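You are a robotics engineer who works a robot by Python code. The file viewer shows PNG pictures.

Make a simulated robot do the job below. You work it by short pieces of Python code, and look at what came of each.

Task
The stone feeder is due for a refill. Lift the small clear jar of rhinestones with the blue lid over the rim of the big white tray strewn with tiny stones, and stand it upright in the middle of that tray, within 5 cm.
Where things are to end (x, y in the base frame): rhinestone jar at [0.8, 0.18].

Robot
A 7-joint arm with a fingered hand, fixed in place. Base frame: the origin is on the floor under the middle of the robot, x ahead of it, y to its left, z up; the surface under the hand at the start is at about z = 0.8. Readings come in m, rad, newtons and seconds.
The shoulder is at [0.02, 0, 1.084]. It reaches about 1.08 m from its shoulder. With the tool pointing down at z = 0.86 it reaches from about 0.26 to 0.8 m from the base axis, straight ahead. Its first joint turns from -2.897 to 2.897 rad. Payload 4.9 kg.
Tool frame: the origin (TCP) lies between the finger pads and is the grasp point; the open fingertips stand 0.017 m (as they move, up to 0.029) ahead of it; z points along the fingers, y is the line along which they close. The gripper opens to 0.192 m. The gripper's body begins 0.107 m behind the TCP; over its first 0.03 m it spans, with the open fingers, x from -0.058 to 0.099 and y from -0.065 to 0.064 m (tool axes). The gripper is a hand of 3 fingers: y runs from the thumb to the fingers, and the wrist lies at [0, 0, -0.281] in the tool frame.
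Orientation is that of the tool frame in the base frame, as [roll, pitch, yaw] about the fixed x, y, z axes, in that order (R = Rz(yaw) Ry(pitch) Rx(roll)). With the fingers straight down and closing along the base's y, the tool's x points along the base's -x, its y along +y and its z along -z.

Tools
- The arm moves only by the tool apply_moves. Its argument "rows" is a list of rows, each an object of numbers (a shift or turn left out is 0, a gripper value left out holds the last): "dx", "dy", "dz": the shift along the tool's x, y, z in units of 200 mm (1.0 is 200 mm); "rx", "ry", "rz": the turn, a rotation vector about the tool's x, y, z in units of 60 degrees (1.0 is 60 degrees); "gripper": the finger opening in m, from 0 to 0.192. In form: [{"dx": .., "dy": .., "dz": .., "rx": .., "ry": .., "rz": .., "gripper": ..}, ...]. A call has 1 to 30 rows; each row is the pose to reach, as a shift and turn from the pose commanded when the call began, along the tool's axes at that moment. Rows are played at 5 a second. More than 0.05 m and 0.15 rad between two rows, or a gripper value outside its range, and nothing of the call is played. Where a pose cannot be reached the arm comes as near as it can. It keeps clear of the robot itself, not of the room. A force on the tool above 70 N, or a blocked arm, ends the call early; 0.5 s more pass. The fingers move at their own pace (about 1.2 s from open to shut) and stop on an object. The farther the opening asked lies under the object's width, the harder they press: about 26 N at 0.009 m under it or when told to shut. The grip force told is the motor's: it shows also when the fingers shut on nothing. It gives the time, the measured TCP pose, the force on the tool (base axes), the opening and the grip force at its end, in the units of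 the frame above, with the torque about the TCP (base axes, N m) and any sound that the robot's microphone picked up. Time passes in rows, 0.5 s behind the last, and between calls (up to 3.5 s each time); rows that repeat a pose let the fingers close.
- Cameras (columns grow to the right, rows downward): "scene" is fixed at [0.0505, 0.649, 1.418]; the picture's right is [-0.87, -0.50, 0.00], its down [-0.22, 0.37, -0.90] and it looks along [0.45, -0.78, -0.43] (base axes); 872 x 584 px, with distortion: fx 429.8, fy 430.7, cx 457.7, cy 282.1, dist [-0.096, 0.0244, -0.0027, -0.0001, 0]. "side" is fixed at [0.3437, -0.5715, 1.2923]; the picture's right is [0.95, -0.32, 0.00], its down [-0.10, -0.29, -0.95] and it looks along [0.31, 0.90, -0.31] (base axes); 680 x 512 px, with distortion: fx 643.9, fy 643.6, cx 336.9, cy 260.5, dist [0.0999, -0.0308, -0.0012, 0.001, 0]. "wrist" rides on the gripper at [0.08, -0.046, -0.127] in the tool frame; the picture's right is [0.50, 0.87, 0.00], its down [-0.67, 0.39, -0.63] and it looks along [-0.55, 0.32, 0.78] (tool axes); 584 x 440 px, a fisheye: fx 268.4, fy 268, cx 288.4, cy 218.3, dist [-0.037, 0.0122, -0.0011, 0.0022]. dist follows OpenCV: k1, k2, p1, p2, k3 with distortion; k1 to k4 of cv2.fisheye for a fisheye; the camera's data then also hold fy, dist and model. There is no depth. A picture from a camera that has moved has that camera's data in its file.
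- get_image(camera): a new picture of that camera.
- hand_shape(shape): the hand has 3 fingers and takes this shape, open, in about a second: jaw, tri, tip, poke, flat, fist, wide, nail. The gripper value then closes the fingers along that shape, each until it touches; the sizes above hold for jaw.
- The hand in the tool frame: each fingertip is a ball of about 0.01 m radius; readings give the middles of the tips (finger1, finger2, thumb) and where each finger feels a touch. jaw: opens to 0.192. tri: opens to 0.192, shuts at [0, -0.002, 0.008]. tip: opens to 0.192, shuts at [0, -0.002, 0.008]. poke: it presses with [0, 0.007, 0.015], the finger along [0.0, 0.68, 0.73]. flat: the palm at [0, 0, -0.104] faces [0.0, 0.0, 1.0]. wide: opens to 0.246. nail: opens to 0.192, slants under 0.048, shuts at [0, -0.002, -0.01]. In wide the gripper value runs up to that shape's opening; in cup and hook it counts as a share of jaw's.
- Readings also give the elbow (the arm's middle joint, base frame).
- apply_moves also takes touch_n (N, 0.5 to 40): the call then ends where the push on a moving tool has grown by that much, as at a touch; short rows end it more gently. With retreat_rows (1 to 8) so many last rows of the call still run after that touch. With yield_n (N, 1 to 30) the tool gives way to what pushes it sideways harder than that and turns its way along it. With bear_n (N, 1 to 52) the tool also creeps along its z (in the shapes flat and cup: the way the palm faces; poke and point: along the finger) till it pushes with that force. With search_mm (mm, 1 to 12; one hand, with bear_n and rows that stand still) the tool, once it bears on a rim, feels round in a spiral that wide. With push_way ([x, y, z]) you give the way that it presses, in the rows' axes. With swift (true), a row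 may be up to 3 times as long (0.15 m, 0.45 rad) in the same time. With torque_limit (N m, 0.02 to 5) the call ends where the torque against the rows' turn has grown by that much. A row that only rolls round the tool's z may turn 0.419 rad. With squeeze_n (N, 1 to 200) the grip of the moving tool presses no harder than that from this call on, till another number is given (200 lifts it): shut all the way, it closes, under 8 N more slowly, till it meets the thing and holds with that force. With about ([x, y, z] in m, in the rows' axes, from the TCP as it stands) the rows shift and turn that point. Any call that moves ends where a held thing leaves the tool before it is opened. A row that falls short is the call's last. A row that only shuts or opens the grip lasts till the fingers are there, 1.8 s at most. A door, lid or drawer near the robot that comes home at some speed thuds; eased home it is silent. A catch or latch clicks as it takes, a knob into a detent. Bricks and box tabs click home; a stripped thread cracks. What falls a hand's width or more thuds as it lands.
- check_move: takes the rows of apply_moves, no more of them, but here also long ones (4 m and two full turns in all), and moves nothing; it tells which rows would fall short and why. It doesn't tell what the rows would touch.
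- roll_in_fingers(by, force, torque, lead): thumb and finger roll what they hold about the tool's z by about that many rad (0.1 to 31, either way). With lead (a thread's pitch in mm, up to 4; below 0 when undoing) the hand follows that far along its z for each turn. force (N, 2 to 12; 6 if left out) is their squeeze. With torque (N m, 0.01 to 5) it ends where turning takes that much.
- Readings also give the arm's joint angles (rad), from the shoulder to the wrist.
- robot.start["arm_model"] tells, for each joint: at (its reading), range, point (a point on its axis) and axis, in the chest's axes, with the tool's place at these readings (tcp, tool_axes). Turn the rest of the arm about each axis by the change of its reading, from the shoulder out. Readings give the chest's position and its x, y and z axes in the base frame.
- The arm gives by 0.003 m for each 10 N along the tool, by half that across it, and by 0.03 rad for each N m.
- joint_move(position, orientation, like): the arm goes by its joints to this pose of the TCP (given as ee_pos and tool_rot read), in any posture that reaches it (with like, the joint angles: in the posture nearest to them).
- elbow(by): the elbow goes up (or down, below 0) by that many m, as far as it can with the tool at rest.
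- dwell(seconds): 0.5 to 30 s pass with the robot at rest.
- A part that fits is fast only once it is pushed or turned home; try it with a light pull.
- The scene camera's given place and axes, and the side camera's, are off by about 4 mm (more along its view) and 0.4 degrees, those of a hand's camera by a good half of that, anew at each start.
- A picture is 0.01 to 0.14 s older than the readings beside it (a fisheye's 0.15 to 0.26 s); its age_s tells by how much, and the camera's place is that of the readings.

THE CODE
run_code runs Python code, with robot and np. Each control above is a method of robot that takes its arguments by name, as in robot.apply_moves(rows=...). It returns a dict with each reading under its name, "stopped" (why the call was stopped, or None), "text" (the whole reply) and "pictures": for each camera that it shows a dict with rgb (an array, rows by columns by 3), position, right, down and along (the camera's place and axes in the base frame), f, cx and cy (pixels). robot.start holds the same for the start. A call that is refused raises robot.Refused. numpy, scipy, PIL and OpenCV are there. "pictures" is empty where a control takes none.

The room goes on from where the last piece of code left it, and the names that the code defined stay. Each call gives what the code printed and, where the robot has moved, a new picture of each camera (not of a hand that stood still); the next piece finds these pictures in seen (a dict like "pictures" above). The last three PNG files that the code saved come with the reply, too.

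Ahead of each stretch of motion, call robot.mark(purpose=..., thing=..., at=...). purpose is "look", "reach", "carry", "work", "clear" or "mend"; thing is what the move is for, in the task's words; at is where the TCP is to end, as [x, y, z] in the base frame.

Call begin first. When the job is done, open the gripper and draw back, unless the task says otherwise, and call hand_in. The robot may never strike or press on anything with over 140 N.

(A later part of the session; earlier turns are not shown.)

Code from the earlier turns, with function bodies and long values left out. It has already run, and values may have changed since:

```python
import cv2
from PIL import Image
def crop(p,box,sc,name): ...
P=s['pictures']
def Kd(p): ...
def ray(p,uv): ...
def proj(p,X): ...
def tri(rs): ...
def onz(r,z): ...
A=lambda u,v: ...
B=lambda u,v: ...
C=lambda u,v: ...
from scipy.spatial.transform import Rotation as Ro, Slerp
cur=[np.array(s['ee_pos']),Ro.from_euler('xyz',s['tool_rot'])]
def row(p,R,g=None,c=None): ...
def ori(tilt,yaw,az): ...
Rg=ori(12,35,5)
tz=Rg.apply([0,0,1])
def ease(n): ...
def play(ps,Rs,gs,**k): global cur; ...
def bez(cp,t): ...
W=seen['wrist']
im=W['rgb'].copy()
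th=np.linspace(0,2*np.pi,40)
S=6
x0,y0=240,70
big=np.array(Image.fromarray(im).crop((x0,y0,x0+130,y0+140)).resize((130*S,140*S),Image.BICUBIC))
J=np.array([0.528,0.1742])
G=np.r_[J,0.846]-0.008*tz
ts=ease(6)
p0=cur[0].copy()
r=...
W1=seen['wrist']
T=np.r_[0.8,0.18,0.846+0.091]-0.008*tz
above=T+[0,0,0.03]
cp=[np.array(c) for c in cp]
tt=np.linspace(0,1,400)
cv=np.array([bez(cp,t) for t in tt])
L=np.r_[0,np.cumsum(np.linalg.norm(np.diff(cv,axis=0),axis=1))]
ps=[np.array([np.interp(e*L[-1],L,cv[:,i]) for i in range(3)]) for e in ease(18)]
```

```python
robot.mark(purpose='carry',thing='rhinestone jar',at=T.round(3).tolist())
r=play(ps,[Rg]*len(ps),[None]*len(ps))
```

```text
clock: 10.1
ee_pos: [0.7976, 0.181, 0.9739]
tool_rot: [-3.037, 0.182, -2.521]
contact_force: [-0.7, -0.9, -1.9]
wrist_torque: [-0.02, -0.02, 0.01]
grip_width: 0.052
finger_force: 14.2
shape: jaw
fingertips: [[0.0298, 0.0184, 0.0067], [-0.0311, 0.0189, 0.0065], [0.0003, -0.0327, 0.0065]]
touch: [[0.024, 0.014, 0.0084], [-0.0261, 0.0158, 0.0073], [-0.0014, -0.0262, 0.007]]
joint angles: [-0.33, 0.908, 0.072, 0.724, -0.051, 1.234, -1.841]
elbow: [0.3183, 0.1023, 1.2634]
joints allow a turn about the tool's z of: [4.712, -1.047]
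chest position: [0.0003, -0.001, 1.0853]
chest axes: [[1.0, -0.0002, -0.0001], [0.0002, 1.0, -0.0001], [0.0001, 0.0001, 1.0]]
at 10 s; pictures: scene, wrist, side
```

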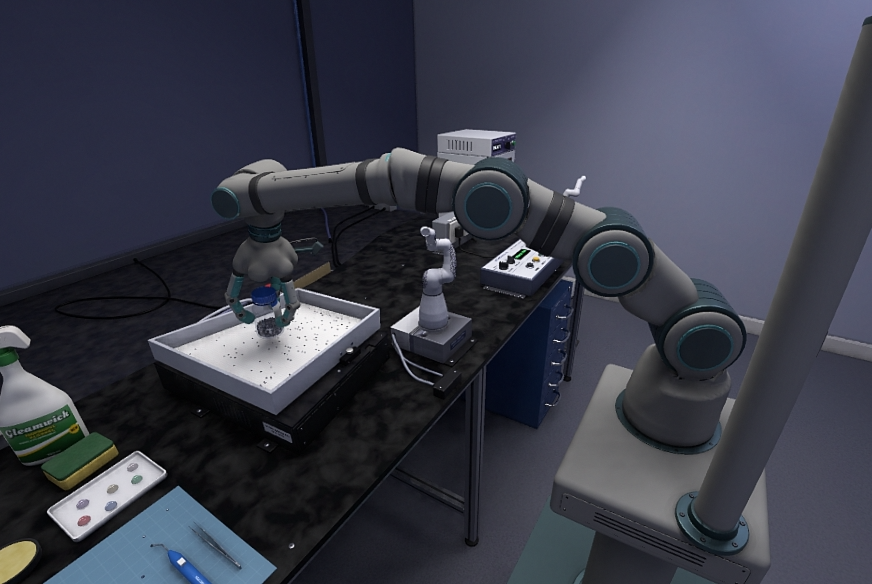

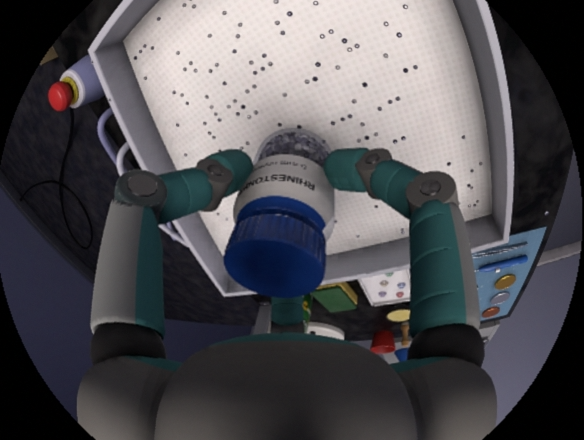

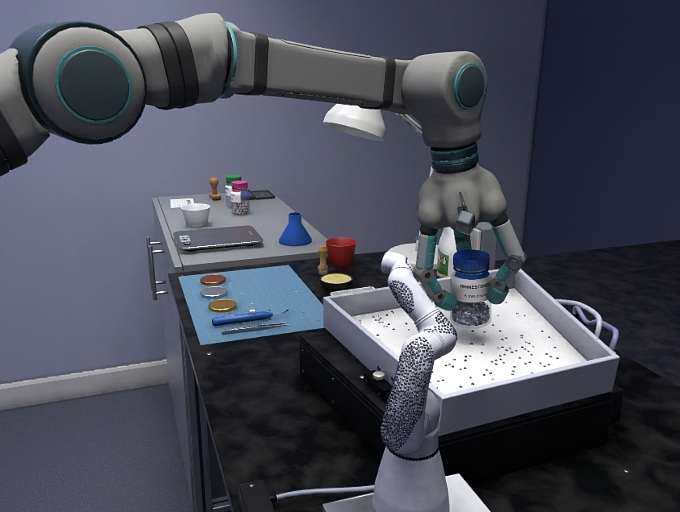

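```python
W2=seen['wrist']
def top(p,z=0.891,c=(0.8,0.18),h=0.1,n=500):
    xs=np.linspace(c[0]+h,c[0]-h,n); ys=np.linspace(c[1]+h,c[1]-h,n)
    X,Y=np.meshgrid(xs,ys,indexing='ij')
    uv=proj(p,np.c_[X.ravel(),Y.ravel(),np.full(n*n,z)]).reshape(n,n,2).astype(np.float32)
    o=cv2.remap(p['rgb'],uv[...,0],uv[...,1],cv2.INTER_CUBIC)
    cv2.circle(o,(n//2,n//2),int(0.03/h*n/2),(255,0,0),1); cv2.circle(o,(n//2,n//2),int(0.05/h*n/2),(0,160,0),1)
    return o
Image.fromarray(np.vstack([np.hstack([top(P['scene']),top(P['side'])]),np.hstack([top(P['wrist']),top(W2)])])).save('a.png')
crop(seen['side'],(430,240,520,345),9,'b.png')
crop(W2,(190,110,370,320),5,'c.png')
```

```text
at 10 s; pictures: a.png, b.png, c.png
```

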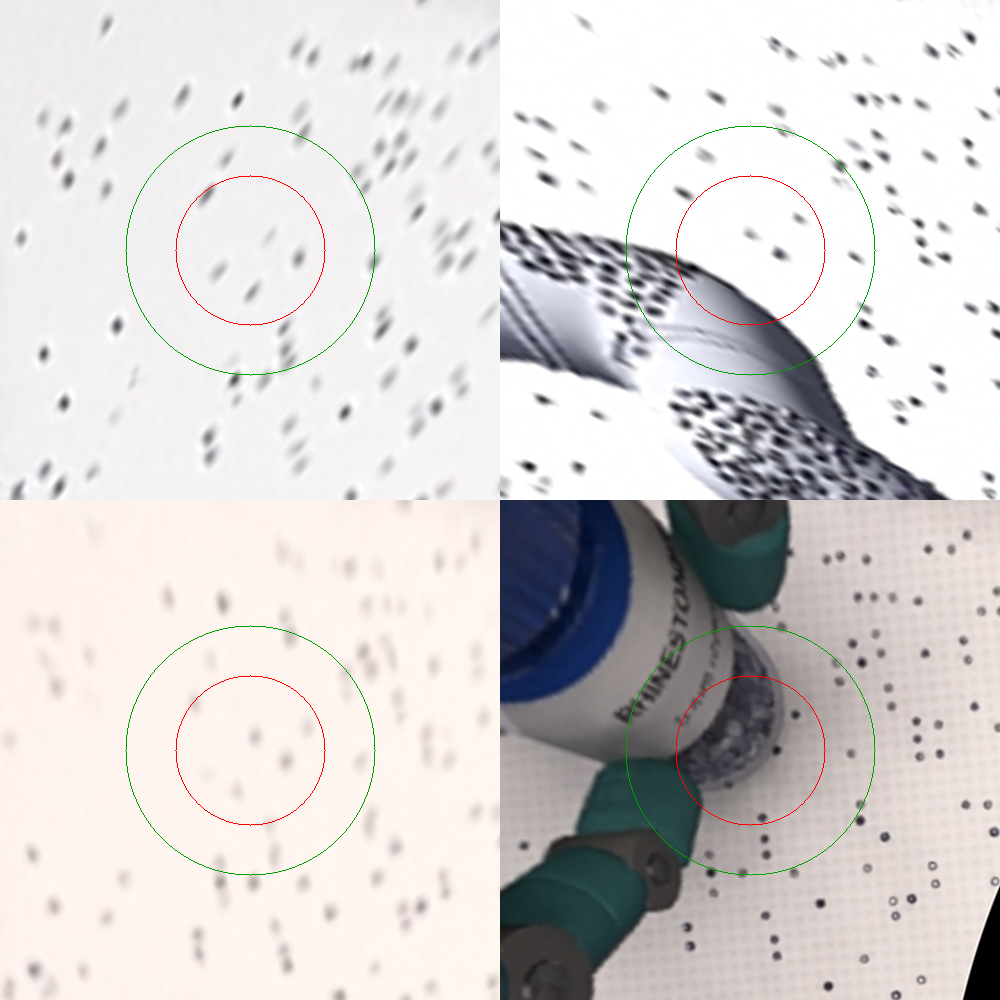

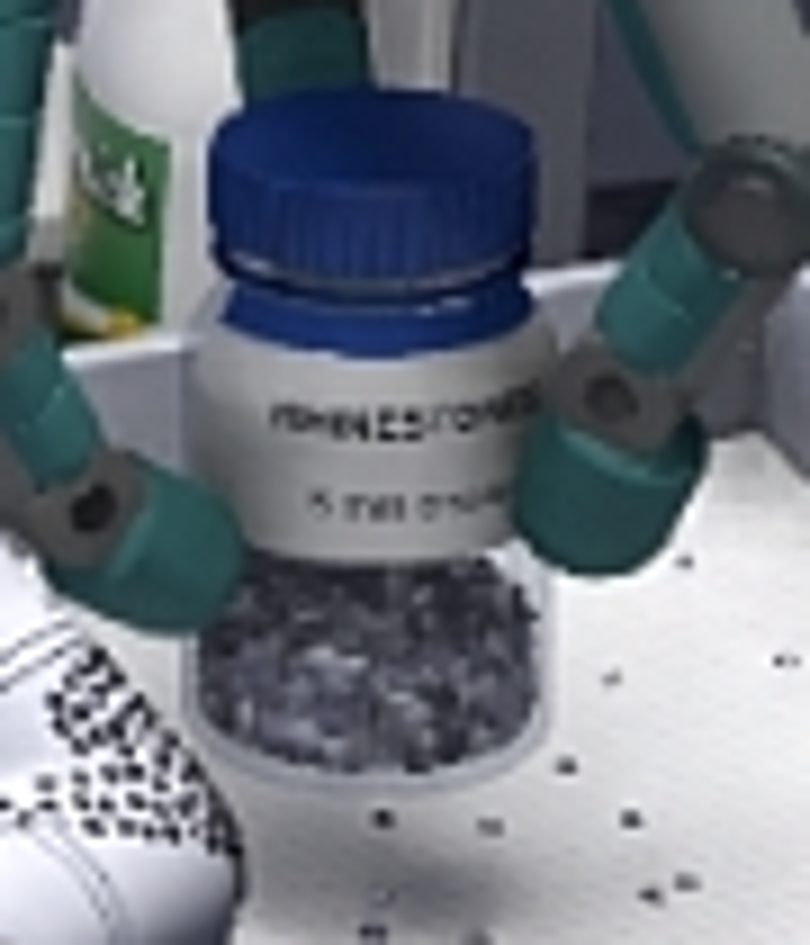

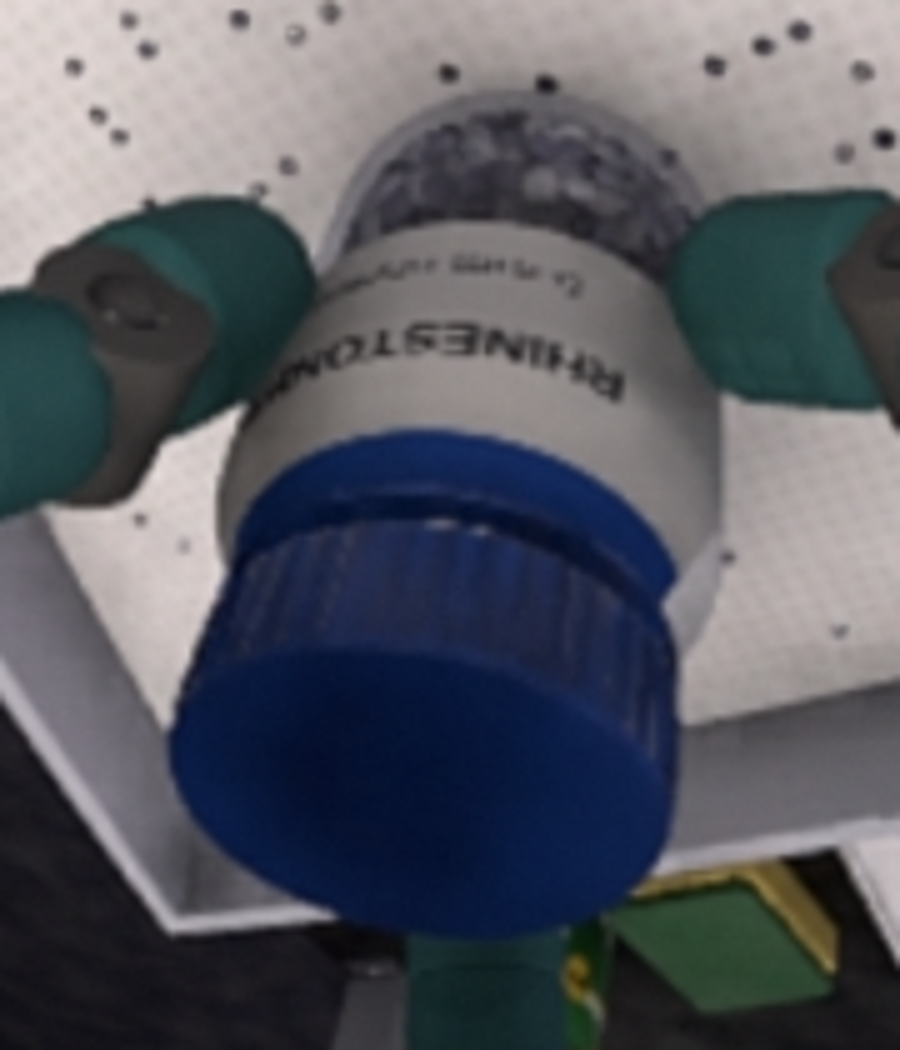

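```python
from scipy.optimize import least_squares
Sd=seen['side']
wl=[(172,740),(215,685),(300,652),(400,645),(500,664),(600,715),(660,780),(668,830),(620,900),(520,936),(400,928),(290,880),(200,805)]
wb=[(340,215),(385,145),(450,100),(520,89),(590,103),(660,150),(700,200)]
sl_=[(212,150),(260,108),(370,88),(480,103),(536,145),(480,178),(370,187),(270,177)]
sb=[(195,735),(260,778),(365,795),(470,778),(540,735)]
obs=[(W2,[(u/5+189.5,v/5+109.5) for u,v in wl],'t'),(W2,[(u/5+189.5,v/5+109.5) for u,v in wb],'b'),
     (Sd,[(u/9+429.5,v/9+239.5) for u,v in sl_],'t'),(Sd,[(u/9+429.5,v/9+239.5) for u,v in sb],'b')]
th=np.linspace(0,2*np.pi,720)
def res(q):
    R=Ro.from_rotvec([q[3],q[4],0]); out=[]
    for p,pts,k in obs:
        h,rad=(0.055,q[5]) if k=='t' else (-0.042,q[6])
        X=q[:3]+R.apply(np.c_[rad*np.cos(th),rad*np.sin(th),np.full(720,h)])
        uv=proj(p,X)+(q[7:9] if p is Sd else 0)
        out+=[np.min(np.linalg.norm(uv-np.array(a),axis=1)) for a in pts]
    return np.r_[out,(q[5]-.0245)*1000,(q[6]-.029)*1000,q[7:9]*0.2]
f=least_squares(res,np.array([0.8,0.181,0.966,0,-0.05,0.0245,0.029,0,0]),x_scale=[.001]*3+[.01]*2+[.001]*2+[1,1],diff_step=None)
print(f.x.round(4),np.degrees(f.x[3:5]),np.sqrt(np.mean(f.fun**2)))
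```

```text
[ 0.8024  0.1845  0.9639 -0.0115 -0.0545  0.0244  0.0287 -0.5123  0.2075] [-0.65812794 -3.12393512] 0.5880387273005487
at 10 s; pictures: none, as the robot has not moved
```

```python
Cj=f.x[:3].copy(); dv=-np.r_[f.x[3:5],0]
p0,R0c=cur[0].copy(),cur[1]
ps=[];Rs=[]
for i,dz in enumerate([0.005,0.010,0.015,0.019,0.022,0.025,0.028,0.031,0.034]):
    a=min(1,(i+1)/3); dR=Ro.from_rotvec(dv*a)
    ps.append(Cj+dR.apply(p0-Cj)+np.array([-0.002*a,-0.003*a,-dz])); Rs.append(dR*R0c)
r=play(ps,Rs,[None]*len(ps),touch_n=3)
```

```text
clock: 12.3
ee_pos: [0.7978, 0.1765, 0.9471]
tool_rot: [-3.078, 0.145, -2.525]
contact_force: [0.4, -1.0, 1.2]
wrist_torque: [-0.01, 0.0, -0.05]
grip_width: 0.0518
finger_force: 13.8
shape: jaw
fingertips: [[0.0304, 0.0166, 0.0068], [-0.0311, 0.0189, 0.0065], [-0.0001, -0.0342, 0.0066]]
touch: [[0.0236, 0.0128, 0.0081], [-0.026, 0.0162, 0.0057], [0.0003, -0.027, 0.0065]]
joint angles: [-0.316, 0.986, 0.056, 0.667, -0.019, 1.276, -1.862]
elbow: [0.3323, 0.1025, 1.2426]
joints allow a turn about the tool's z of: [4.712, -1.047]
chest position: [0.0003, -0.001, 1.0853]
chest axes: [[1.0, -0.0002, -0.0001], [0.0002, 1.0, -0.0001], [0.0001, 0.0001, 1.0]]
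stopped in row 9: the force on the tool changed by as much as was asked; the commanded pose now lies on the row's line, as far along as the tool got
at 12 s; pictures: scene, wrist, side
```

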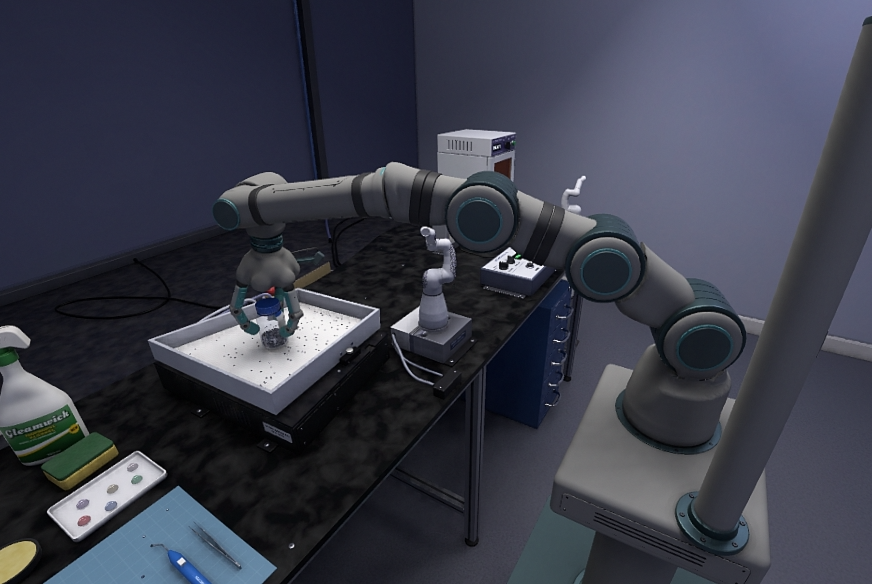

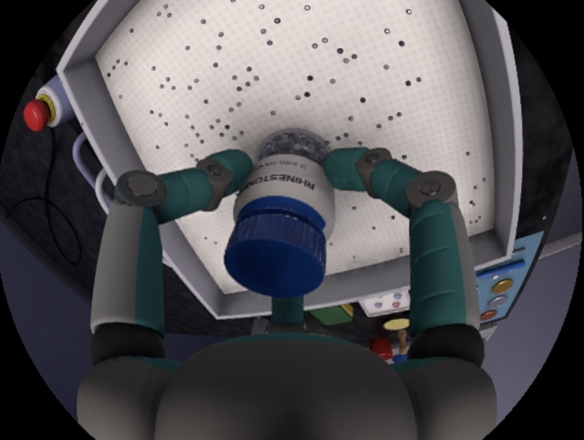

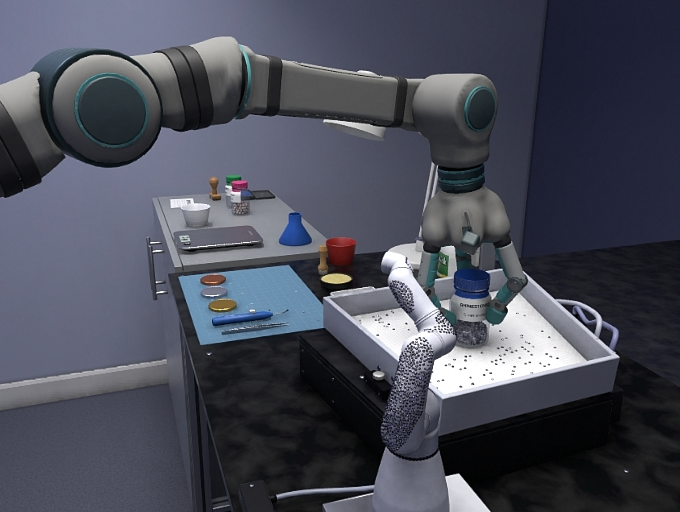

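```python
p0,R0c=cur[0].copy(),cur[1]
end=np.array([0.73,0.172,1.10]); Re=ori(13,35,5); sl=Slerp([0,1],Ro.concatenate([R0c,Re]))
ts=ease(9)
pp=[bez([p0,p0+[-0.005,0,0.07],p0+[-0.01,0,0.12],end],t) for t in ts]
for p in pp: print(p.round(3))
ck=robot.check_move(rows=[row(p,sl(t)) for p,t in zip(pp,ts)])['text']; print(ck)
if ck.startswith('every row'):
    robot.mark(purpose='clear',thing='rhinestone jar',at=end.tolist())
    r=play([p0]*3+pp,[R0c]*3+[sl(t) for t in ts],[0.07,0.095,0.115]+[0.12]*9)
```

```text
[0.797 0.176 0.953]
[0.796 0.176 0.971]
[0.793 0.176 0.996]
[0.788 0.176 1.024]
[0.778 0.176 1.05 ]
[0.764 0.175 1.072]
[0.748 0.173 1.088]
[0.735 0.172 1.097]
[0.73  0.172 1.1  ]
every row is in reach
fingertips at the last pose, as now bent (base frame): [[0.698, 0.17, 1.085], [0.746, 0.207, 1.097], [0.75, 0.146, 1.097]]
clock: 19.7
ee_pos: [0.7301, 0.1739, 1.1001]
tool_rot: [-3.026, 0.194, -2.518]
contact_force: [-0.7, 0.9, -0.5]
wrist_torque: [-0.02, -0.01, -0.01]
grip_width: 0.1192
finger_force: 0.1
shape: jaw
fingertips: [[0.06, 0.0348, 0.0068], [-0.0599, 0.0346, 0.0078], [0.0004, -0.0704, 0.0085]]
joint angles: [-0.356, 0.581, 0.091, 0.951, -0.063, 1.302, -1.817]
elbow: [0.2464, 0.0868, 1.3491]
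joints allow a turn about the tool's z of: [4.712, -1.047]
chest position: [0.0003, -0.001, 1.0853]
chest axes: [[1.0, -0.0002, -0.0001], [0.0002, 1.0, -0.0001], [0.0001, 0.0001, 1.0]]
at 20 s; pictures: scene, wrist, side
```

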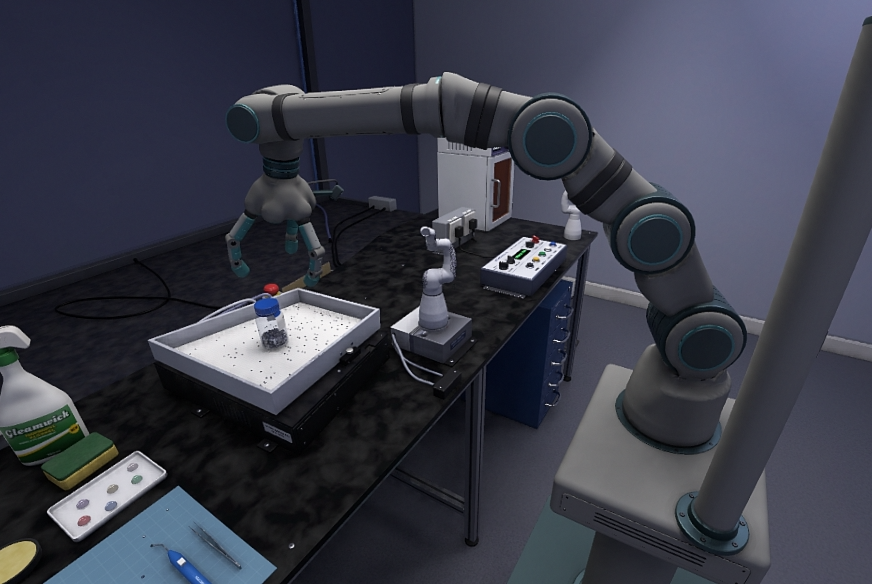

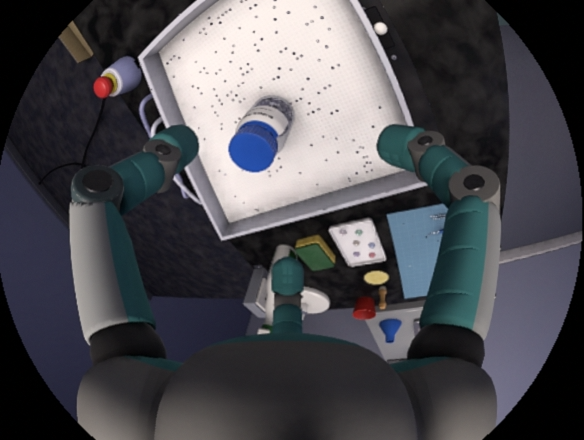

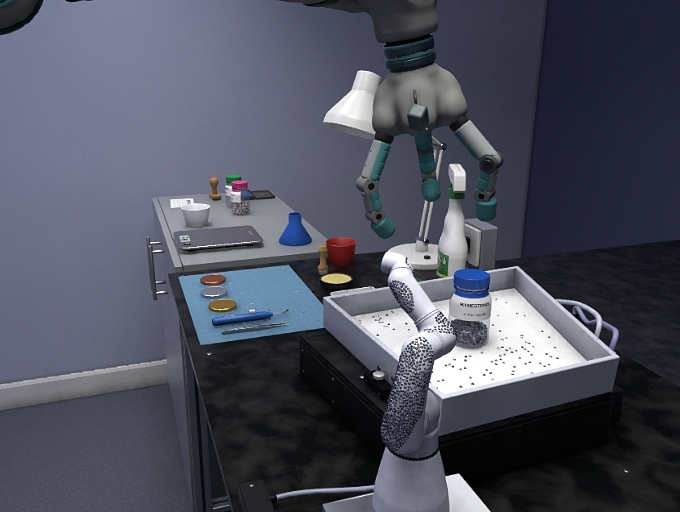

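```python
print('lid',tri([ray(seen['scene'],(266,304)),ray(seen['side'],(472,274.5)),ray(seen['wrist'],(252.5,149))]))
print('foot',onz(ray(seen['scene'],(274,343)),0.894),onz(ray(seen['side'],(469.5,339)),0.894))
crop(seen['side'],(420,250,520,360),8,'b.png')
```

```text
lid (array([0.7949, 0.174 , 0.9931]), [0.0018, 0.0014, 0.0011])
foot [0.7949 0.1744 0.894 ] [0.8001 0.1756 0.894 ]
at 20 s; pictures: b.png
```

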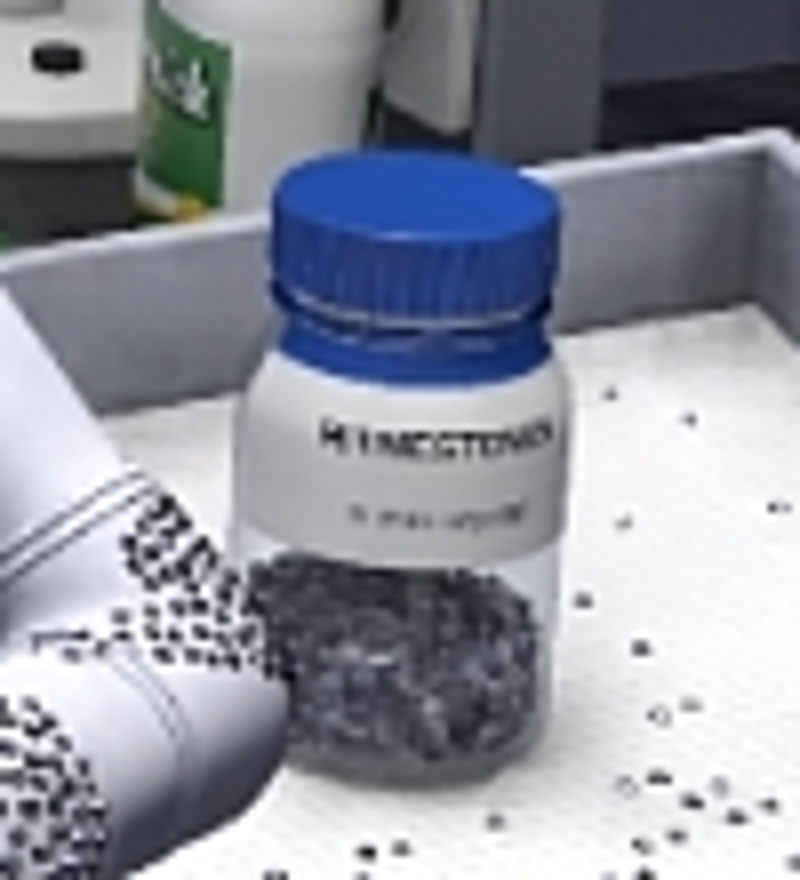

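Request:
hand_in()

```text
Handed in.
```

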